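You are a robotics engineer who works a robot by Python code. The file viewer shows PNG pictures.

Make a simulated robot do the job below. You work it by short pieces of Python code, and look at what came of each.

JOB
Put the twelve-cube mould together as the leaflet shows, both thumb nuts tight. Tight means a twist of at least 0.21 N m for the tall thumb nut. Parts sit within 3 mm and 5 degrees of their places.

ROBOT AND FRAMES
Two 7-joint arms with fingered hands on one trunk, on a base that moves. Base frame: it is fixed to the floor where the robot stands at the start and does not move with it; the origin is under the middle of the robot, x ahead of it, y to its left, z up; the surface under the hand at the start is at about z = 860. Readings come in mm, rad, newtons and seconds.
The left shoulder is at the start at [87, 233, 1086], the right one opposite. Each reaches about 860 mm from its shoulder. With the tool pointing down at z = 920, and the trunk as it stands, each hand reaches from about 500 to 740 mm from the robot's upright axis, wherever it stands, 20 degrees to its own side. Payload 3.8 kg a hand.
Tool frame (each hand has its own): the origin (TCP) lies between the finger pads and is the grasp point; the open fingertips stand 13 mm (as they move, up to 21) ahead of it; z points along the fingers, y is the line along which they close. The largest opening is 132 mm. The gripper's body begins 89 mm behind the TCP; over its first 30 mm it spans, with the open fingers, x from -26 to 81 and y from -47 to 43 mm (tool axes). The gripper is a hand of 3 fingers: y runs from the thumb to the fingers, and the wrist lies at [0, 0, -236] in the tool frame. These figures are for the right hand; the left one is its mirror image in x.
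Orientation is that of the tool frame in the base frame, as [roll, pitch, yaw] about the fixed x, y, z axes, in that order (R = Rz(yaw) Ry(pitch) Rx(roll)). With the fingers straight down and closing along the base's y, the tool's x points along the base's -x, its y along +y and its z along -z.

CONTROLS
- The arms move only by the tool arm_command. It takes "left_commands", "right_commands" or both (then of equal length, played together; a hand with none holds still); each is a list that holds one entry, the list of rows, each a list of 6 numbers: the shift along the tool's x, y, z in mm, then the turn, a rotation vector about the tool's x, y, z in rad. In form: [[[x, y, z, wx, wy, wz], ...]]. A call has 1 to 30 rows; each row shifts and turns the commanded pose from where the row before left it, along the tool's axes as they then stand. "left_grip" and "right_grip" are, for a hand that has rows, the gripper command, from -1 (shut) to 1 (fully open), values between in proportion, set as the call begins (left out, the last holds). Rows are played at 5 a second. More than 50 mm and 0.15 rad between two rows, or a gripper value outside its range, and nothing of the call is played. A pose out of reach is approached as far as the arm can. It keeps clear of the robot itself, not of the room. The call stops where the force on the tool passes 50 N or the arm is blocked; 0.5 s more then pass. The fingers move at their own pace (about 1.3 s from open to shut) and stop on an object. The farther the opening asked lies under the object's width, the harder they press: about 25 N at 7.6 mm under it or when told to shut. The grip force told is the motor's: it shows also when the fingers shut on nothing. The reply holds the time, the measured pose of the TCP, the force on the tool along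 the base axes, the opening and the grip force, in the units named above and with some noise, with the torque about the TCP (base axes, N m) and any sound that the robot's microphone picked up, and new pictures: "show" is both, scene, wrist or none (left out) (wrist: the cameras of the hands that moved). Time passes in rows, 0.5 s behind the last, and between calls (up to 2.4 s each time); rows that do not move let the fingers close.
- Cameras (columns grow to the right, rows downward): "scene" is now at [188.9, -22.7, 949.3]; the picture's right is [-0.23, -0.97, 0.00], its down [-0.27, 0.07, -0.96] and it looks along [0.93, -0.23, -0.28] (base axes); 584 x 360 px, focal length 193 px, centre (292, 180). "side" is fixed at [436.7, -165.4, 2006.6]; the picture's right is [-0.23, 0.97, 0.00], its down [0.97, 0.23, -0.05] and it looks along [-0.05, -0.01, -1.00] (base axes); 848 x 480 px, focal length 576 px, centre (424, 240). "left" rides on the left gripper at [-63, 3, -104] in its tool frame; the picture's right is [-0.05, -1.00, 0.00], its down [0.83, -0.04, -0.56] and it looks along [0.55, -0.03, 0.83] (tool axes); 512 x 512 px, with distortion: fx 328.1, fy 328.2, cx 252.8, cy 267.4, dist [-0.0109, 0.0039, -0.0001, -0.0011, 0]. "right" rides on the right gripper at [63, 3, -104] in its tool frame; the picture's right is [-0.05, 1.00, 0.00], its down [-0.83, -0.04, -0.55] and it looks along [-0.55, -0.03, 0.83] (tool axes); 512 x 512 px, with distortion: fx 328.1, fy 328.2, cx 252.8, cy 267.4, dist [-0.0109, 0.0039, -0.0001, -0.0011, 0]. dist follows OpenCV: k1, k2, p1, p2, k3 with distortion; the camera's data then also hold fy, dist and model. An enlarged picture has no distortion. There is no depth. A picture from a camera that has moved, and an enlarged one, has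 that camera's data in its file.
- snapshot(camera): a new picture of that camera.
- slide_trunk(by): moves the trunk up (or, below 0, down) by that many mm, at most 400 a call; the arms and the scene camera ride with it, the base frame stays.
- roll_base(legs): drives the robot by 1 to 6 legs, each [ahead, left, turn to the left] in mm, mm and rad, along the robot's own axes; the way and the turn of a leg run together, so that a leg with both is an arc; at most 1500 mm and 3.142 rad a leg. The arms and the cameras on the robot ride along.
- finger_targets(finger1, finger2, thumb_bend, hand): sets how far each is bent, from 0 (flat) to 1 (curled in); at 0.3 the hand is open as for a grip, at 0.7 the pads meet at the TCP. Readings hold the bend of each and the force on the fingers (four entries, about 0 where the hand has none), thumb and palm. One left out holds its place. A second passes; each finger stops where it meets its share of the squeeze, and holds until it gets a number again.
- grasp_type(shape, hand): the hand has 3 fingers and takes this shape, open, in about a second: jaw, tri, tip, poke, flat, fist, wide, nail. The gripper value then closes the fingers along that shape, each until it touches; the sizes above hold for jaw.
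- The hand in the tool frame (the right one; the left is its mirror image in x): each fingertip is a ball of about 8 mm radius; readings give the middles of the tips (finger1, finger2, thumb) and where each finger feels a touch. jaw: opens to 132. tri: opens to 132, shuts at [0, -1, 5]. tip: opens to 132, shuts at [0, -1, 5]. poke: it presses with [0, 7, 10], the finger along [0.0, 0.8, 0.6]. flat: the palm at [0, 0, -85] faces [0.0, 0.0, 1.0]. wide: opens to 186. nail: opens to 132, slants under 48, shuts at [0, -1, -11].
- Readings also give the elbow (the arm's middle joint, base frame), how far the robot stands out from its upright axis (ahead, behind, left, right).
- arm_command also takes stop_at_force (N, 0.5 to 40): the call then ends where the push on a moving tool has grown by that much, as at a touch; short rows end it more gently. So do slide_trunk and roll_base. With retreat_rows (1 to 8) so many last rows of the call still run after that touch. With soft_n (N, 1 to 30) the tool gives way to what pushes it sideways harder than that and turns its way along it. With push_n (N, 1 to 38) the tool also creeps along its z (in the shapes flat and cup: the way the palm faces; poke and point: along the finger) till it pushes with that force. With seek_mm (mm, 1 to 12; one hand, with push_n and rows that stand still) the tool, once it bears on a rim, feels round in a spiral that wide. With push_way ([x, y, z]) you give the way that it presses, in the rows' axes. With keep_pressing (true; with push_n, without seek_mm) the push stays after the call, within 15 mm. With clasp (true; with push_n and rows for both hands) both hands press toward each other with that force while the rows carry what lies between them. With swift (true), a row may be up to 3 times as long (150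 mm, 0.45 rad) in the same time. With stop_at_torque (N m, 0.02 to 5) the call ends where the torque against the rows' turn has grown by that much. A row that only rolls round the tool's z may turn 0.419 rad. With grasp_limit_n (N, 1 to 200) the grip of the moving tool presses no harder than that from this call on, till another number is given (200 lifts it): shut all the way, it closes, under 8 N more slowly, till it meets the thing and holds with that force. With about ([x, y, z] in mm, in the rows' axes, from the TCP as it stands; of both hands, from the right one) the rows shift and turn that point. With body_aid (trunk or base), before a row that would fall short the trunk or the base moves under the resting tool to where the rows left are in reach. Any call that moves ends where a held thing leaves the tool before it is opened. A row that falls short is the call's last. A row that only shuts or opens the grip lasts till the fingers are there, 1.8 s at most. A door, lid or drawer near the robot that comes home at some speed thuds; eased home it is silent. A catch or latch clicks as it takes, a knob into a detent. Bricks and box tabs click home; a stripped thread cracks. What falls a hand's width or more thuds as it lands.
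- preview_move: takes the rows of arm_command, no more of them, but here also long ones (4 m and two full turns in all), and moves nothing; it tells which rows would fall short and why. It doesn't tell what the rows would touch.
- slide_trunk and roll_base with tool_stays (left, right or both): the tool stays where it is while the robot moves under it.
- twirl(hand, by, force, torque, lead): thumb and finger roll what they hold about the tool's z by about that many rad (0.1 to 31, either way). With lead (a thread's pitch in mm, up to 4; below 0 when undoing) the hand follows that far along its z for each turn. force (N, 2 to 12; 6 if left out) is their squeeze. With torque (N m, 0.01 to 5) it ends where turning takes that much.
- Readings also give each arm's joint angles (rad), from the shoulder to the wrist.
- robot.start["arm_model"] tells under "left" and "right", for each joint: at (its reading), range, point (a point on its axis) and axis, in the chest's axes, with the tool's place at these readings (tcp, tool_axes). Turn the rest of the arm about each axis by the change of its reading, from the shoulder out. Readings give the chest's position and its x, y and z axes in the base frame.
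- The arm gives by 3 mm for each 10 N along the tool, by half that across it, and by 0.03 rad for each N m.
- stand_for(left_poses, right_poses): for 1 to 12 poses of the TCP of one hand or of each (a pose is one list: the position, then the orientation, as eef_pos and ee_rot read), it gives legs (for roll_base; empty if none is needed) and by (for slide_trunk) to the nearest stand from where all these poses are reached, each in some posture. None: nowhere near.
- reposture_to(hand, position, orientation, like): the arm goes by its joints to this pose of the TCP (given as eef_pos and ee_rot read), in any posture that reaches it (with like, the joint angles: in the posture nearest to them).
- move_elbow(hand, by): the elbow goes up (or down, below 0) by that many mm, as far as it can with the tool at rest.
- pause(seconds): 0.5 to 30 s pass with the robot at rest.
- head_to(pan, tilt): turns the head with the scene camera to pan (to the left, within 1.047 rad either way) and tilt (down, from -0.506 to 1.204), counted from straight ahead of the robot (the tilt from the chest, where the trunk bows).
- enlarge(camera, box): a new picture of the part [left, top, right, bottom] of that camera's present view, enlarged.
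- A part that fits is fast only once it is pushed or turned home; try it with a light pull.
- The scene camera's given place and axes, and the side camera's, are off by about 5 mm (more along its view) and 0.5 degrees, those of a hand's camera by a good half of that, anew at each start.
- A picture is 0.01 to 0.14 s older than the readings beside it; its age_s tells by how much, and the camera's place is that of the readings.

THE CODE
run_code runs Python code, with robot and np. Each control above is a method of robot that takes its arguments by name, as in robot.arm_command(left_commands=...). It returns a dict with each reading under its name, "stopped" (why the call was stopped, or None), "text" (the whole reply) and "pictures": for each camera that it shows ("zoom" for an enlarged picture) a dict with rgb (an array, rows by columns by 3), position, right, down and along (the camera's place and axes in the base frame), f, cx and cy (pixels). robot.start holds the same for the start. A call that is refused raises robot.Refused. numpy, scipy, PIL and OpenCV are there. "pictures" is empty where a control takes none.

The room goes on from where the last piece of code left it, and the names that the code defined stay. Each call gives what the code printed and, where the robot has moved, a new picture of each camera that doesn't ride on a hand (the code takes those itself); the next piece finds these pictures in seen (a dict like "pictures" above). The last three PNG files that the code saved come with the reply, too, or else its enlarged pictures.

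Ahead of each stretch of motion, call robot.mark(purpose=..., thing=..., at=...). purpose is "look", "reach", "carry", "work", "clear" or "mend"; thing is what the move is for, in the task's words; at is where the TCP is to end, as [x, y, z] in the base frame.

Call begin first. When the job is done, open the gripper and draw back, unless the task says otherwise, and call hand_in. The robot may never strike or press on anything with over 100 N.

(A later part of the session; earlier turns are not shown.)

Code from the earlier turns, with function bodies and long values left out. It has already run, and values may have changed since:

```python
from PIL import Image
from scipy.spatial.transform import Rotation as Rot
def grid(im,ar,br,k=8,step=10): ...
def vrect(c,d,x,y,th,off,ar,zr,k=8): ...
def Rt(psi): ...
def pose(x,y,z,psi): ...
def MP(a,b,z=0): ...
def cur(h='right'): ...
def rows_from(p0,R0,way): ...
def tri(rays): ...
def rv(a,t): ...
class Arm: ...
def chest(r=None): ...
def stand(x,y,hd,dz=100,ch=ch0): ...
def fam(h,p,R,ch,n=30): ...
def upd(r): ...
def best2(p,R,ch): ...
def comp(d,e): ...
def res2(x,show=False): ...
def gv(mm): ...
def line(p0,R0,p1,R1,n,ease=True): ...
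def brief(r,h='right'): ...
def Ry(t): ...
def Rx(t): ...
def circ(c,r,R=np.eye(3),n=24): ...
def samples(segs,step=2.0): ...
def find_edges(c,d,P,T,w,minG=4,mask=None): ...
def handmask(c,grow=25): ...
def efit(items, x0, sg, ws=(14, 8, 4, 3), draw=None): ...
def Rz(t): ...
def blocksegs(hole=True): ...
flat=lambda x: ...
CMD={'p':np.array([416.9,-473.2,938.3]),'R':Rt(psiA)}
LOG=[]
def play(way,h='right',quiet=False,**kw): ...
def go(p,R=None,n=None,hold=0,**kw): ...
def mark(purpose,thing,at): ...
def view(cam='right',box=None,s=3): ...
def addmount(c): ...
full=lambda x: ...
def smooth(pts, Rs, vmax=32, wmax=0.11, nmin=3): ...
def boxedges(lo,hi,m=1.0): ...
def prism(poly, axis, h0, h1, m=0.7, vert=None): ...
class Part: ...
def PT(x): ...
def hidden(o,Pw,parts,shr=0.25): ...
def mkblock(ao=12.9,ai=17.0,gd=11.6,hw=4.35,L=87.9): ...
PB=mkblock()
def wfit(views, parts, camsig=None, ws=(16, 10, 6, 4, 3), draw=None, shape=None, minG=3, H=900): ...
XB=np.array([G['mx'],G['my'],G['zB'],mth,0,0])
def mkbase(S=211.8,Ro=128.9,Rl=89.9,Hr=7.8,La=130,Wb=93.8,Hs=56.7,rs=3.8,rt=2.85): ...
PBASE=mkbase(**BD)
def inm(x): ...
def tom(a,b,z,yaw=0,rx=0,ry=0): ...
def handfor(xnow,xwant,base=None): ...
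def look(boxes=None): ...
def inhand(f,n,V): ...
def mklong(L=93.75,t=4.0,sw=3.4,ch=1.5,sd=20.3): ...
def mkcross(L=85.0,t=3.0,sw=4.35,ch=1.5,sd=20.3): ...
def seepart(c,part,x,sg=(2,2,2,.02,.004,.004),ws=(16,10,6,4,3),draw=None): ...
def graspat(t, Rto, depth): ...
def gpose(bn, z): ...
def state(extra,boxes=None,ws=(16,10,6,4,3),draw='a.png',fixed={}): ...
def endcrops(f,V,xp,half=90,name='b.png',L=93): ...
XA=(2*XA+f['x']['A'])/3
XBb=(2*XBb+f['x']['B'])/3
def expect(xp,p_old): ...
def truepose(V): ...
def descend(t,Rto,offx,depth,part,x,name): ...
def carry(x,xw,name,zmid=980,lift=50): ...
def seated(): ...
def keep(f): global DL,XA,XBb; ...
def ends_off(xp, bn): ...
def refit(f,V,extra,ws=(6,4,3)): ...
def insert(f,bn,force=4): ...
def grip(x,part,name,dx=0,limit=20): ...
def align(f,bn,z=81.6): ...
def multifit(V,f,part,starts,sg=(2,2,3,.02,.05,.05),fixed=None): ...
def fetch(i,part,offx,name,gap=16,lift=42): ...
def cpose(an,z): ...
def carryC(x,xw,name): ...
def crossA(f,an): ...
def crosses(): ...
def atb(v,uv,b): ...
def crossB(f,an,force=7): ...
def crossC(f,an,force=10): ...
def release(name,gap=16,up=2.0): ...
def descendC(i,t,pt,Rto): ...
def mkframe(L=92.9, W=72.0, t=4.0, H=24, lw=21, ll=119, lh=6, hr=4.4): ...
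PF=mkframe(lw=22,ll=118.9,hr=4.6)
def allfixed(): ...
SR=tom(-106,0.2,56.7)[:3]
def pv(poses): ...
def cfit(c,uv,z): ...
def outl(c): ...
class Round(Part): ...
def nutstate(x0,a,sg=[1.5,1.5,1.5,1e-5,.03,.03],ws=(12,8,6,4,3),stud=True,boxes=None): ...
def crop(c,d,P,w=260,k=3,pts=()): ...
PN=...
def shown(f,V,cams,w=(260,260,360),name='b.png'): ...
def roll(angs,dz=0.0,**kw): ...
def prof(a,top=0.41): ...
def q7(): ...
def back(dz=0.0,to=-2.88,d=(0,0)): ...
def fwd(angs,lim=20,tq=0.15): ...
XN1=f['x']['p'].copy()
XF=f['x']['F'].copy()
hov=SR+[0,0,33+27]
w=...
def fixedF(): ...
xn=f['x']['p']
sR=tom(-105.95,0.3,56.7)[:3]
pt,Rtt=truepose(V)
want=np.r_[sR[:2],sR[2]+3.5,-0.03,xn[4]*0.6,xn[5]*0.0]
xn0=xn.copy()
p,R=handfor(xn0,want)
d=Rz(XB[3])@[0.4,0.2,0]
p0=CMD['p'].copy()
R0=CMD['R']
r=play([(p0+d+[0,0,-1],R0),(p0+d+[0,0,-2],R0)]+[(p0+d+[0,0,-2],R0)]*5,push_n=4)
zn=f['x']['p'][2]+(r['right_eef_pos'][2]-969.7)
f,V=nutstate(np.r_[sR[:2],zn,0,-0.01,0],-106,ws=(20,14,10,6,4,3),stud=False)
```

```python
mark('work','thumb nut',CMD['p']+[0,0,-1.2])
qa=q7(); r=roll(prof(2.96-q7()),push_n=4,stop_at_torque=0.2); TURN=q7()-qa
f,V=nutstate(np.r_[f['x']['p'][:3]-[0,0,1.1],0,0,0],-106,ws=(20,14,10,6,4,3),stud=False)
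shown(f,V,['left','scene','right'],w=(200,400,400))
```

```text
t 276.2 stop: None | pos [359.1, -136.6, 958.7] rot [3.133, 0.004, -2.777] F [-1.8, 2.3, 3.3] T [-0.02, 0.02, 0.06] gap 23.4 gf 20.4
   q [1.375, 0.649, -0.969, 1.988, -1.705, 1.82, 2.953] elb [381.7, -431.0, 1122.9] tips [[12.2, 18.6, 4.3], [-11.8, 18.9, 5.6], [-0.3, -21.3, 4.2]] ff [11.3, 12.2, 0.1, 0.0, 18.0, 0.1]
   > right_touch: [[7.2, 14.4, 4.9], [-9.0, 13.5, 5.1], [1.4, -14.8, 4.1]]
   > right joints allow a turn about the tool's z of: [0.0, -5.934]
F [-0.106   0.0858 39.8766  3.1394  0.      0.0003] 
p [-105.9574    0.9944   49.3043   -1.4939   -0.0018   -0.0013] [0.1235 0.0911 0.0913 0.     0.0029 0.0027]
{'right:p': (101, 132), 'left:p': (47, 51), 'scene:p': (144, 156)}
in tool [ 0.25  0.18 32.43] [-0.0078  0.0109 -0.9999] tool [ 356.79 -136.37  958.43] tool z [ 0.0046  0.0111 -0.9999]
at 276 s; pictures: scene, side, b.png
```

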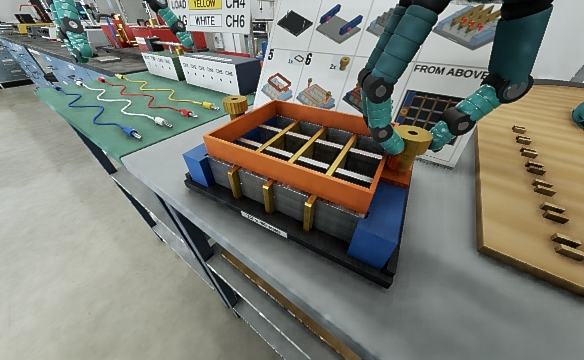

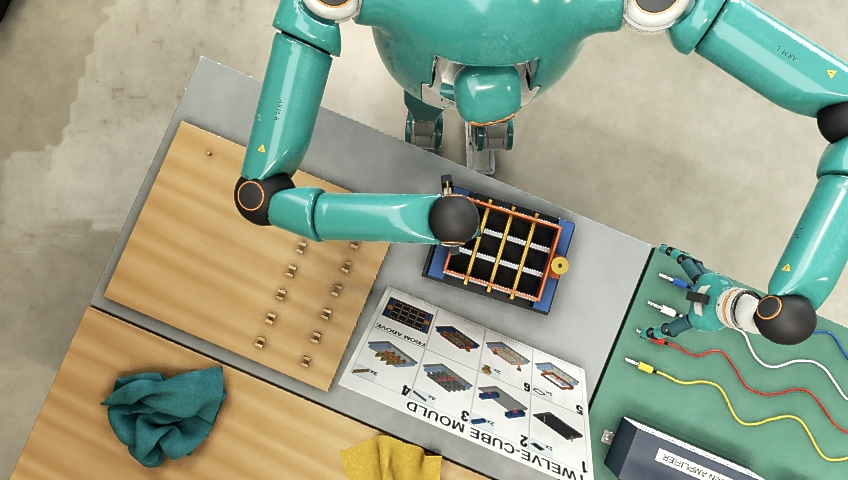

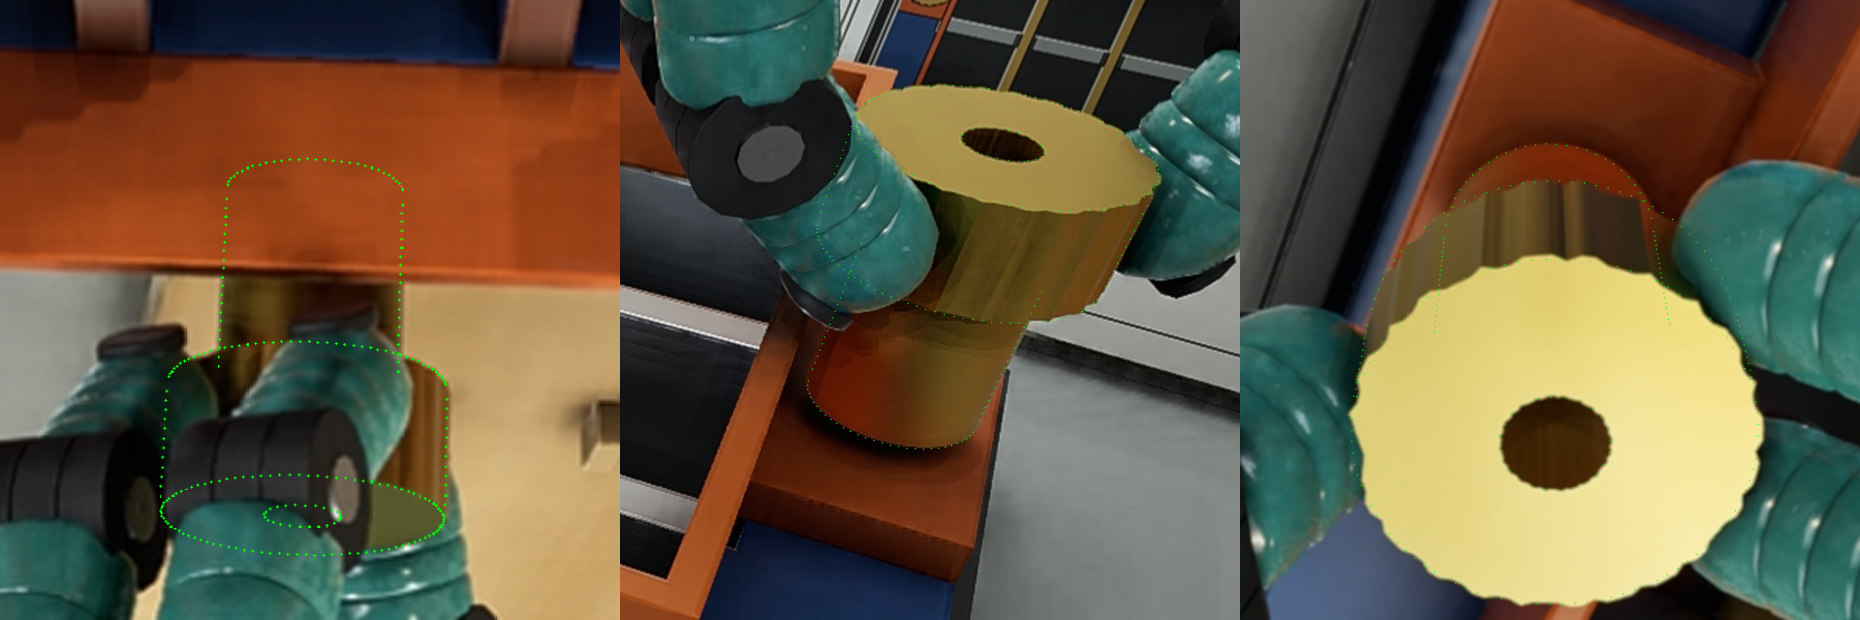

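```python
def back(dw=(0,0,0),ww=(0,0,0),to=-2.88):
    R=CMD['R']; rows=[list(R.T@np.array(dw,float))+list(R.T@np.array(ww,float))]+[[0,0,0,0,0,a] for a in prof(to-q7())]
    r=upd(robot.arm_command(right_commands=[rows],right_grip=gv(40))); LOG.append(r); CMD['p'],CMD['R']=cur(); brief(r); return r
yaw=lambda r:r['right_ee_rot'][2]
for k in range(3):
    r=back((-0.3,0.3,0.4),(-0.008,0.003,0)) if k==0 else back()
    if r['stopped']: break
    a=prof(2.96-q7()); r=fwd(a,tq=0.2); TURN+=sum(a)
    f,V=nutstate(np.r_[f['x']['p'][:3]-[0,0,1.15],0,0,0],-106,ws=(20,14,10,6,4,3),stud=False)
    if r['stopped'] or truepose(V)[0][2]<955.5 or np.abs(r['right_ft_force']).max()>7: break
print(TURN)
shown(f,V,['left','scene','right'],w=(200,400,400))
```

```text
t 280.8 stop: None | pos [358.4, -136.5, 957.8] rot [3.136, -0.001, 3.062] F [0.8, -0.2, -0.3] T [0.02, 0.01, 0.01] gap 39.4 gf 0.1
   q [1.532, 0.73, -1.166, 1.988, -1.604, 1.635, -2.869] elb [388.6, -431.6, 1173.8] tips [[11.3, 28.0, 5.4], [-12.3, 27.8, 4.9], [-1.3, -29.0, 4.7]] ff [0.0, 0.0, 0.1, 0.0, 0.0, 0.1]
   > right joints allow a turn about the tool's z of: [5.934, 0.0]
t 285.5 stop: None | pos [359.5, -136.7, 955.3] rot [3.139, 0.001, -2.77] F [1.0, 0.2, 1.0] T [0.04, -0.01, 0.0] gap 22.6 gf 19.9
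   q [1.464, 0.696, -1.082, 1.986, -1.648, 1.717, 2.958] elb [385.9, -431.7, 1150.6] tips [[11.8, 19.6, 5.3], [-12.1, 19.2, 5.6], [-0.1, -20.2, 3.6]] ff [10.1, 9.9, 0.1, 0.0, 18.9, 0.1]
   > right_touch: [[7.9, 15.0, 4.1], [-9.2, 13.8, 5.6], [1.0, -14.6, 3.9]]
   > right joints allow a turn about the tool's z of: [0.0, -5.934]
F [-0.1027  0.0629 39.8892  3.1395  0.0003  0.0001] 
p [-105.9171    0.9805   48.1549   -1.4939   -0.0021   -0.0024] [0.1196 0.0882 0.0914 0.     0.0027 0.0025]
{'right:p': (92, 134), 'left:p': (32, 36), 'scene:p': (142, 159)}
in tool [ 0.92  1.02 30.82] [-0.0046  0.0034 -1.    ] tool [ 357.71 -136.59  955.68] tool z [ 0.0055  0.0027 -1.    ]
t 290.1 stop: None | pos [359.0, -136.8, 956.8] rot [-3.141, 0.001, 3.074] F [0.1, -0.3, -1.2] T [-0.02, 0.04, 0.0] gap 39.1 gf 0.0
   q [1.536, 0.728, -1.164, 1.986, -1.602, 1.642, -2.88] elb [388.9, -435.0, 1173.0] tips [[12.1, 28.6, 5.0], [-12.3, 28.2, 5.1], [0.4, -29.1, 5.0]] ff [0.0, 0.0, 0.1, 0.1, 0.1, 0.0]
   > right joints allow a turn about the tool's z of: [5.934, 0.0]
t 294.7 stop: None | pos [359.7, -137.1, 956.2] rot [3.139, 0.002, -2.772] F [2.6, -0.4, -0.8] T [-0.06, -0.03, 0.0] gap 22.1 gf 19.5
   q [1.461, 0.695, -1.08, 1.984, -1.649, 1.719, 2.958] elb [386.0, -431.3, 1149.7] tips [[11.7, 18.9, 5.7], [-11.2, 18.2, 5.4], [0.3, -20.1, 3.1]] ff [10.4, 9.6, 0.0, 0.0, 19.4, 0.1]
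   > right_touch: [[8.8, 15.4, 5.1], [-9.1, 14.5, 4.7], [0.8, -14.2, 4.0]]
   > right joints allow a turn about the tool's z of: [0.0, -5.934]
F [-0.1215  0.1023 39.8989  3.1393 -0.0003  0.    ] 
p [-105.8448    0.9154   46.999    -1.4939    0.0011   -0.0039] [0.1221 0.0939 0.0953 0.     0.003  0.0026]
{'right:p': (102, 135), 'left:p': (25, 34), 'scene:p': (138, 156)}
in tool [ 0.77  1.07 32.07] [ 0.0007  0.0024 -1.    ] tool [ 357.75 -136.64  955.76] tool z [ 0.0023  0.0031 -1.    ]
t 299.3 stop: None | pos [359.2, -135.8, 956.7] rot [3.139, 0.0, 3.069] F [-0.4, -0.9, 0.2] T [0.0, 0.01, 0.04] gap 38.4 gf 0.1
   q [1.532, 0.728, -1.164, 1.984, -1.602, 1.641, -2.878] elb [387.4, -436.6, 1172.2] tips [[11.2, 27.9, 5.8], [-11.8, 28.3, 4.9], [0.2, -29.2, 5.0]] ff [0.1, 0.0, 0.0, 0.0, 0.0, 0.0]
   > right joints allow a turn about the tool's z of: [5.934, 0.0]
t 303.6 stop: None | pos [357.7, -137.7, 956.3] rot [3.138, 0.001, -2.769] F [1.5, 0.0, 0.2] T [0.0, 0.01, 0.02] gap 21.6 gf 15.4
   q [1.457, 0.696, -1.079, 1.986, -1.651, 1.717, 2.955] elb [384.3, -433.2, 1149.5] tips [[11.8, 19.5, 4.8], [-12.1, 18.5, 5.2], [-0.5, -20.7, 4.1]] ff [8.6, 8.6, 0.1, 0.0, 16.3, 0.1]
   > right_touch: [[9.2, 15.0, 5.4], [-9.2, 14.0, 5.0], [-0.6, -14.0, 4.4]]
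   > right joints allow a turn about the tool's z of: [0.0, -5.934]
F [-0.1177  0.1131 39.891   3.1394  0.      0.0001] 
p [-105.7626    0.6335   45.8185   -1.4939    0.0026   -0.0118] [0.1225 0.0997 0.0979 0.     0.0031 0.0026]
{'right:p': (97, 132), 'left:p': (29, 36), 'scene:p': (128, 158)}
in tool [ 0.39  0.94 33.23] [ 0.0073  0.006  -1.    ] tool [ 357.62 -136.68  955.74] tool z [ 0.0028  0.0055 -1.    ]
23.379999999999995
at 304 s; pictures: scene, side, b.png
```

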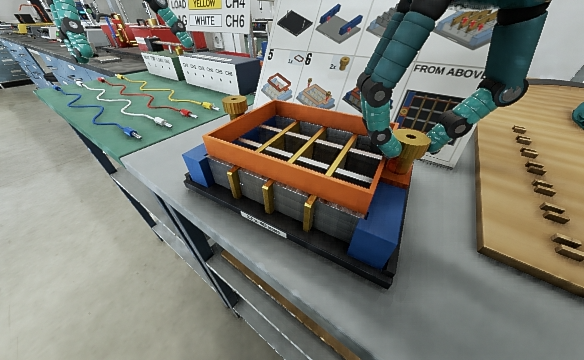

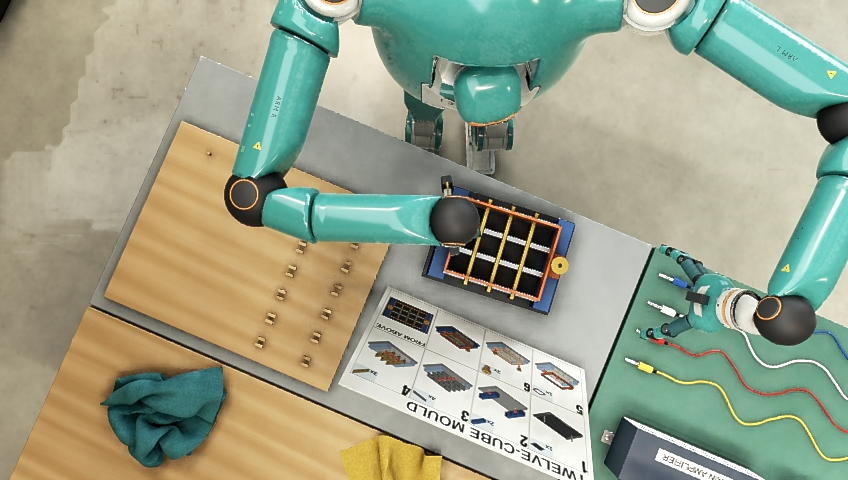

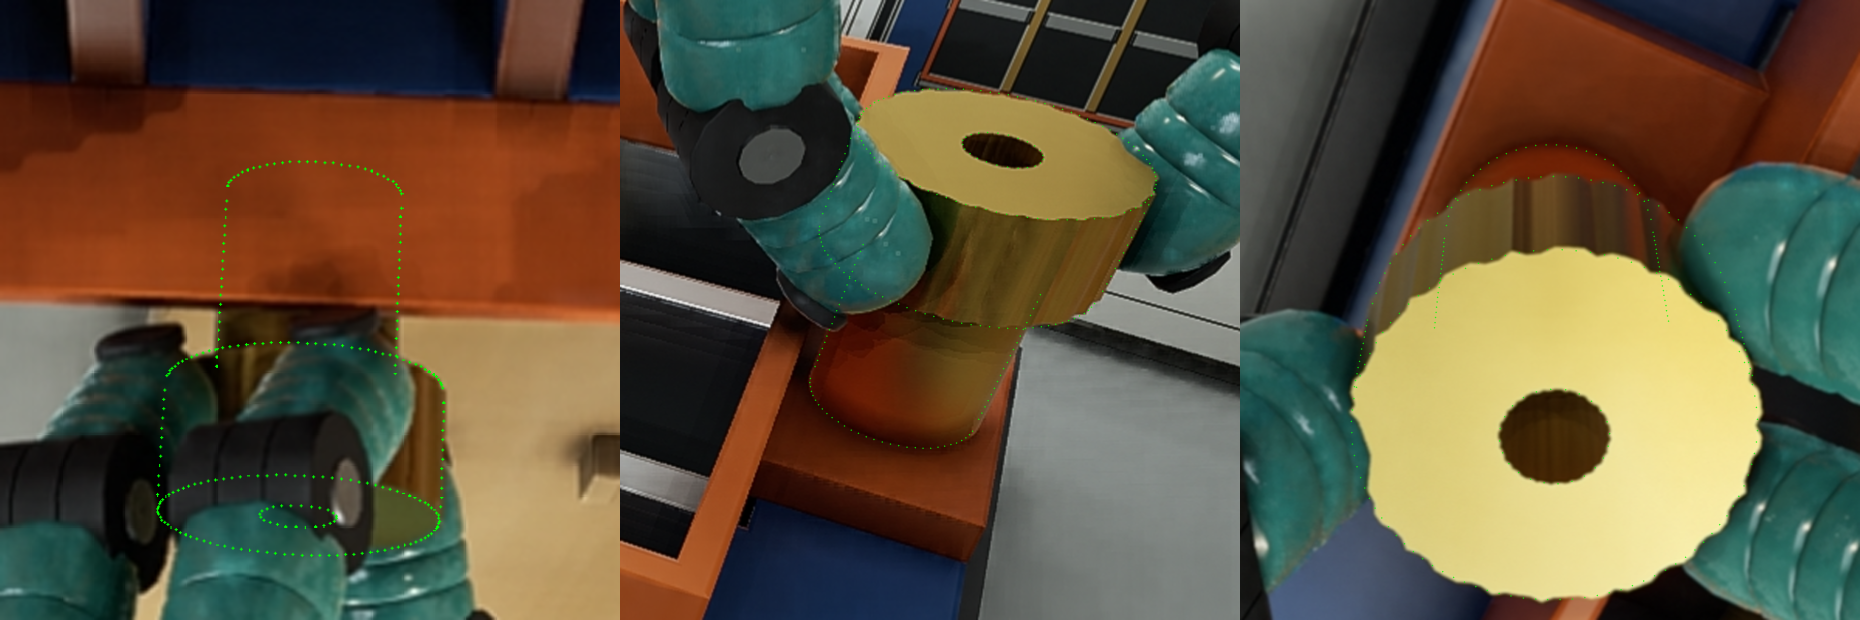

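```python
r=back((-0.4,0.3,0.8),to=-0.6)
if r['stopped'] is None:
    r=fwd([0,0.2,0.3,0.3,0.3,0.3,0.25,0.15]+[0.068]*21,lim=24,tq=0.30)
f,V=nutstate(np.r_[f['x']['p'][:3]-[0,0,0.5],0,0,0],-106,ws=(20,14,10,6,4,3),stud=False)
shown(f,V,['left','scene','right'],w=(200,400,400))
```

```text
t 307.0 stop: None | pos [357.9, -136.3, 957.6] rot [3.14, 0.0, 0.792] F [-0.7, -0.4, 0.0] T [0.0, -0.04, 0.0] gap 39.3 gf 0.0
   q [1.515, 0.716, -1.14, 1.983, -1.613, 1.667, -0.597] elb [383.2, -434.3, 1165.1] tips [[12.1, 27.4, 6.3], [-12.3, 28.2, 5.9], [0.1, -28.7, 4.5]] ff [0.1, 0.0, 0.0, 0.0, 0.1, 0.1]
   > right joints allow a turn about the tool's z of: [3.665, -2.269]
t 312.8 stop: stopped in row 20 (right hand): the torque grew by the amount asked; the commanded pose is now the measured one | pos [357.3, -135.6, 956.7] rot [3.135, 0.0, -1.715] F [0.0, 1.0, -0.2] T [-0.01, 0.03, 0.27] gap 23.2 gf 24.1
   q [1.491, 0.705, -1.112, 1.983, -1.623, 1.689, 1.906] elb [385.7, -428.3, 1162.2] tips [[11.5, 15.5, 4.7], [-12.1, 16.9, 5.2], [0.0, -21.9, 4.3]] ff [14.8, 11.7, 0.0, 0.1, 23.8, 0.1]
   > right_touch: [[7.7, 13.3, 4.8], [-8.8, 12.3, 5.2], [1.6, -15.6, 3.8]]
   > right joints allow a turn about the tool's z of: [1.047, -4.887]
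   > stopped in row 20 (right hand): the torque grew by the amount asked; the commanded pose is now the measured one
F [-0.2729  0.1706 39.8786  3.1386 -0.001   0.    ] 
p [-105.8544    0.7687   45.344    -1.4939    0.0046   -0.0032] [0.2358 0.1247 0.0905 0.     0.0036 0.0062]
{'right:p': (69, 106), 'left:p': (100, 101), 'scene:p': (40, 76)}
in tool [-0.69 -1.3  35.55] [ 0.004   0.0094 -0.9999] tool [ 355.72 -136.41  957.6 ] tool z [-0.0066  0.0019 -1.    ]
at 313 s; pictures: scene, side, b.png
```

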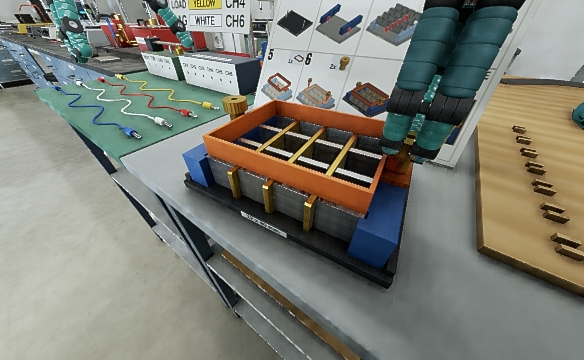

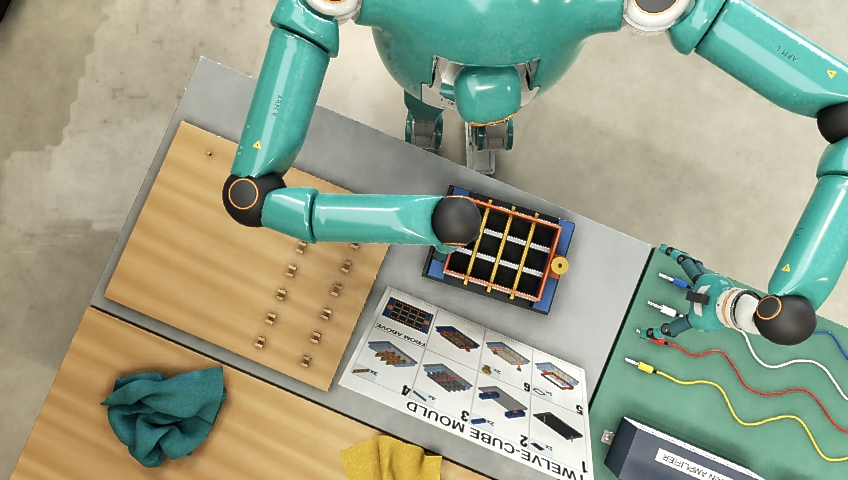

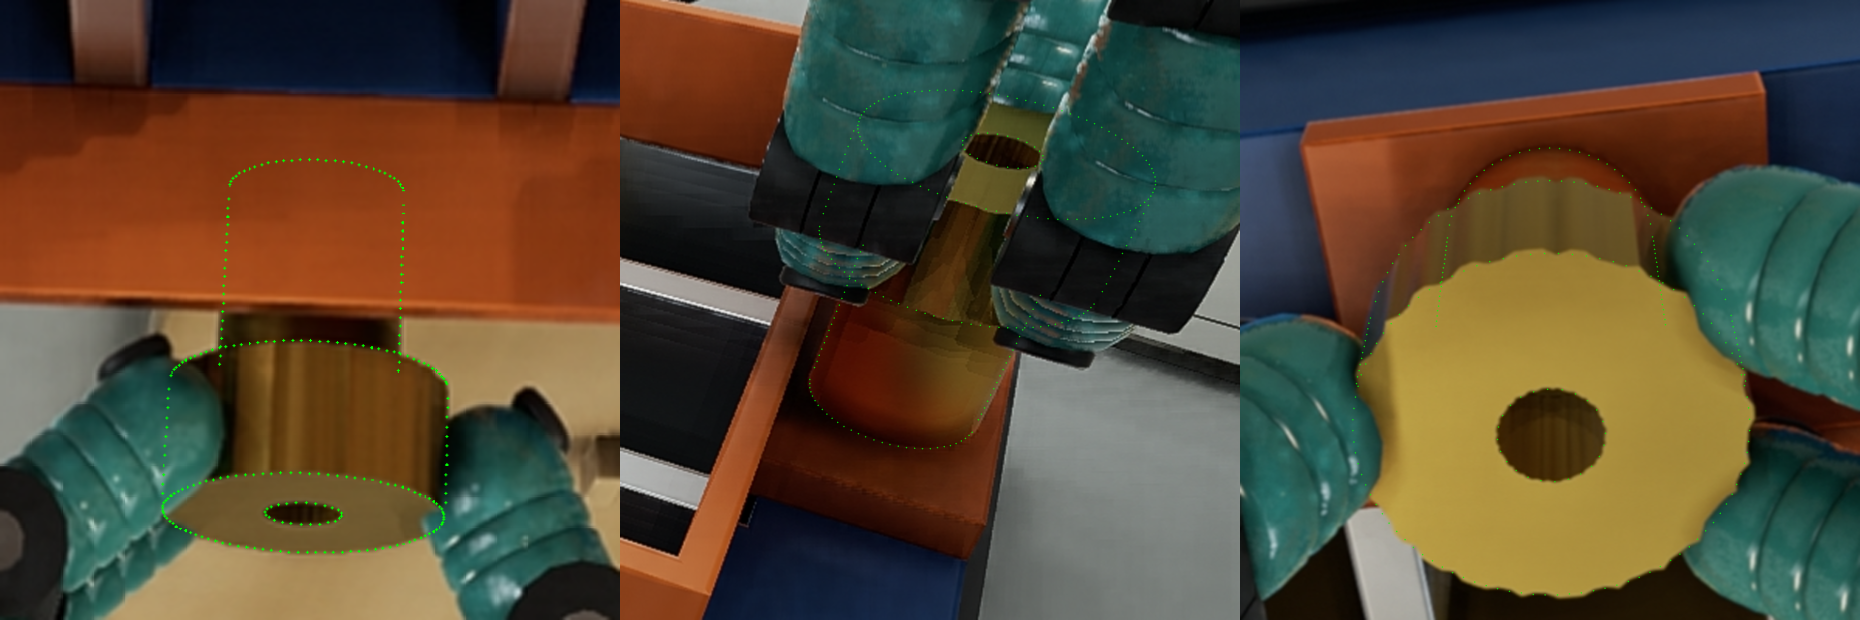

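```python
XN2=f['x']['p'].copy()
p0,R0=cur(); CMD['p'],CMD['R']=p0,R0
end=np.array([350,-270,1050.])
w=[(p0,R0),(p0+[0,0,5],R0)]+smooth([p0+[0,0,5],p0+[0,0,45],end],[R0,R0,R0],vmax=32)
mark('clear','thumb nut',end)
r=play(w,right_grip=1.0)
V=look({'side':([410,175,590,325],6),'right':None,'left':([100,150,420,440],4),'scene':([160,40,480,310],5)})
big=[1.5,1.5,1.0,.01,.01,.01]
parts={'base':(PBASE,XB,None),'A':(PB,XA,big),'B':(PB,XBb,big),**{k:(v[0],v[1],big) for k,v in allfixed().items()},'F':(PF,XF,big),'N1':(PN,XN1,[1,1,1,1e-5,.01,.01]),'N2':(PN,XN2,[1,1,1,1e-5,.01,.01])}
f=wfit(V,parts,ws=(12,8,6,4,3))
for n in parts:
    if n!='base': print(n,inm(f['x'][n]).round(3))
Image.fromarray(V['side']['rgb']).save('a.png'); Image.fromarray(V['scene']['rgb']).save('b.png'); Image.fromarray(V['left']['rgb'][::-1,::-1]).save('c.png')
```

```text
t 316.9 stop: None | pos [348.0, -270.0, 1050.6] rot [3.134, 0.002, -1.722] F [0.4, 1.2, 0.2] T [0.01, -0.01, 0.01] gap 131.9 gf 0.0
   q [1.52, 1.18, -0.916, 2.243, -1.304, 1.742, 1.784] elb [336.3, -561.7, 1232.6] tips [[12.2, 73.9, 4.7], [-12.0, 74.0, 4.7], [0.3, -75.3, 5.1]] ff [0.0, 0.0, 0.0, 0.0, 0.0, 0.0]
   > right joints allow a turn about the tool's z of: [1.222, -4.712]
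   err [-2.   0.   0.6] [ 0.0021  0.0007 -0.007 ]
A [-106.066    0.545   40.008    0.004   -0.002   -0.006]
B [106.034   0.302  39.997   3.137   0.      0.003]
L-72 [  0.432 -71.14   39.974   0.     -0.      0.   ]
L-24 [ -0.177 -23.202  39.712   0.      0.001  -0.   ]
L24 [ 0.177 24.787 39.685 -0.    -0.    -0.   ]
L72 [-0.252 72.618 39.45   0.     0.005 -0.001]
C46 [45.894  1.053 39.677  1.572 -0.005  0.002]
C0 [ 0.067  0.724 39.66   1.573 -0.     0.001]
C-46 [-46.007   0.785  39.603   1.573   0.002   0.001]
F [-0.149  0.187 39.921  3.139 -0.     0.   ]
N1 [105.938   0.612  45.424  -1.494  -0.001  -0.004]
N2 [-105.78     0.893   45.399   -1.494    0.002   -0.002]
at 317 s; pictures: scene, side, a.png, b.png, c.png
```

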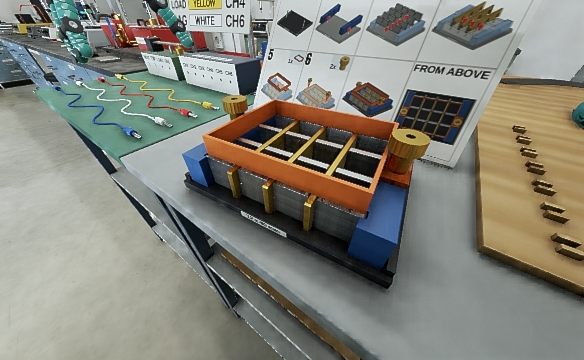

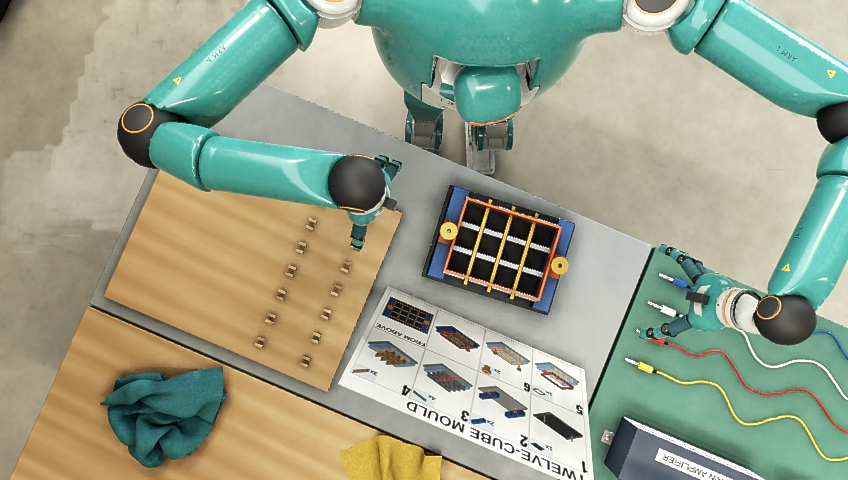

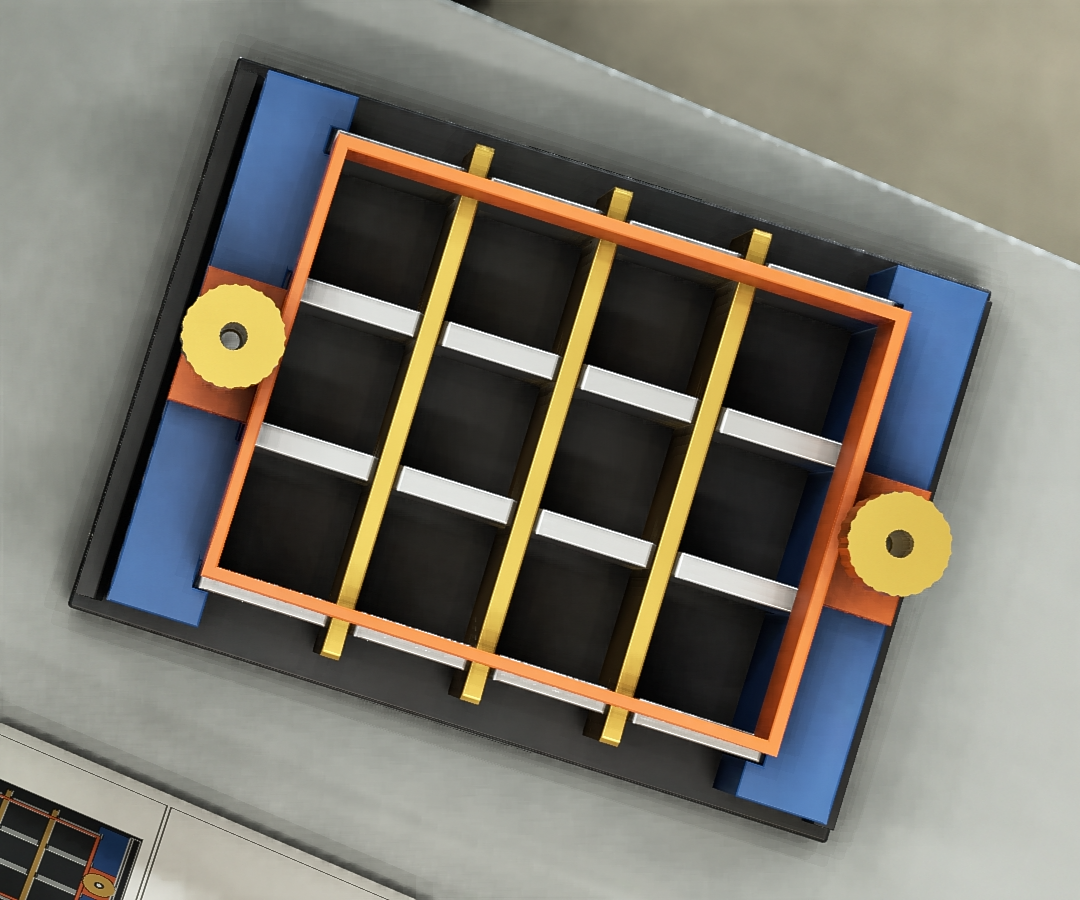

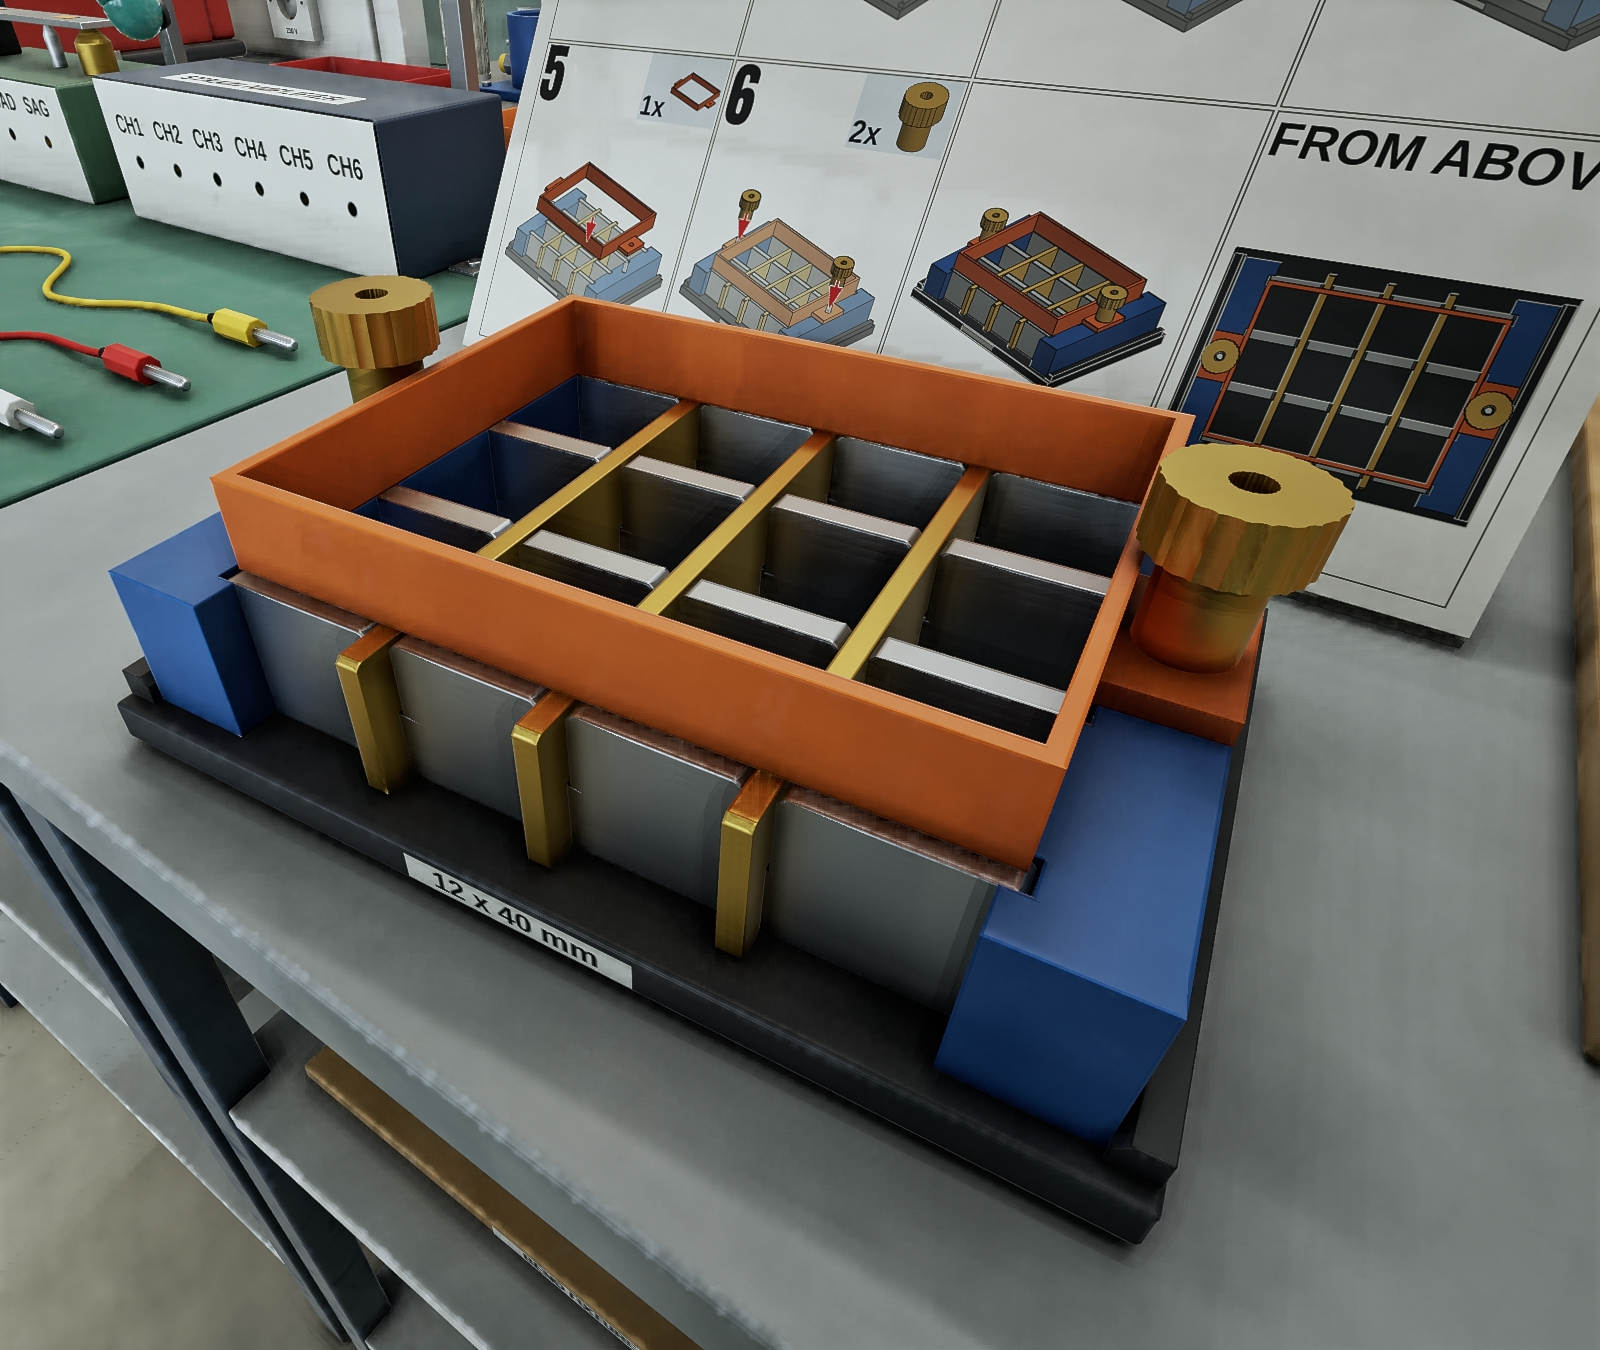

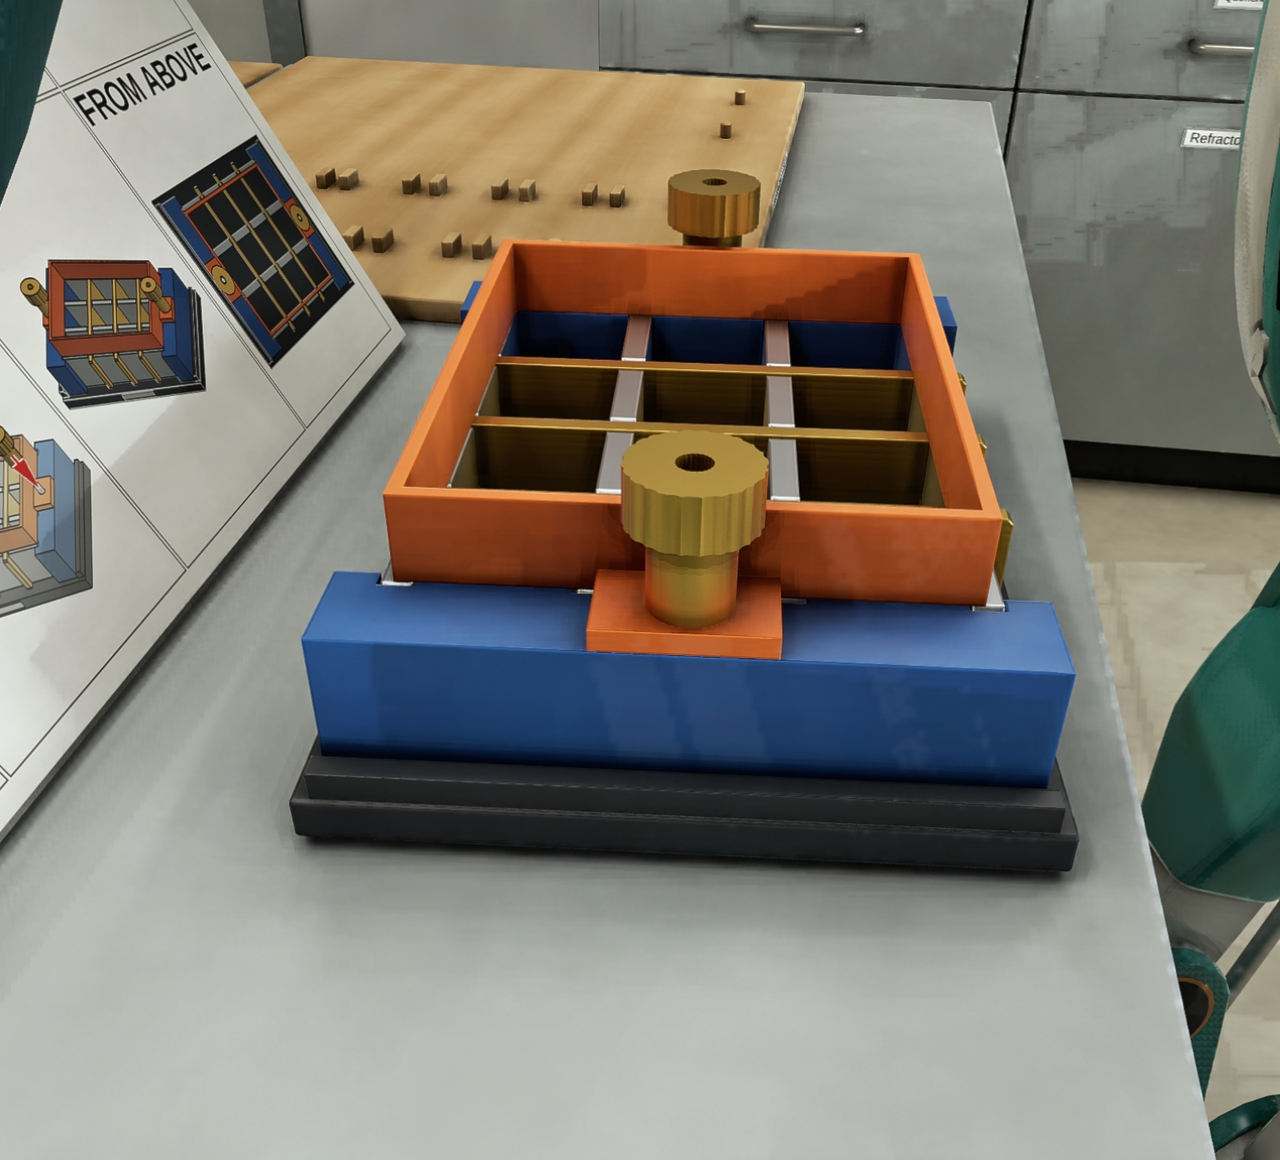

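Request:
hand_in()

```text
Handed in.
```

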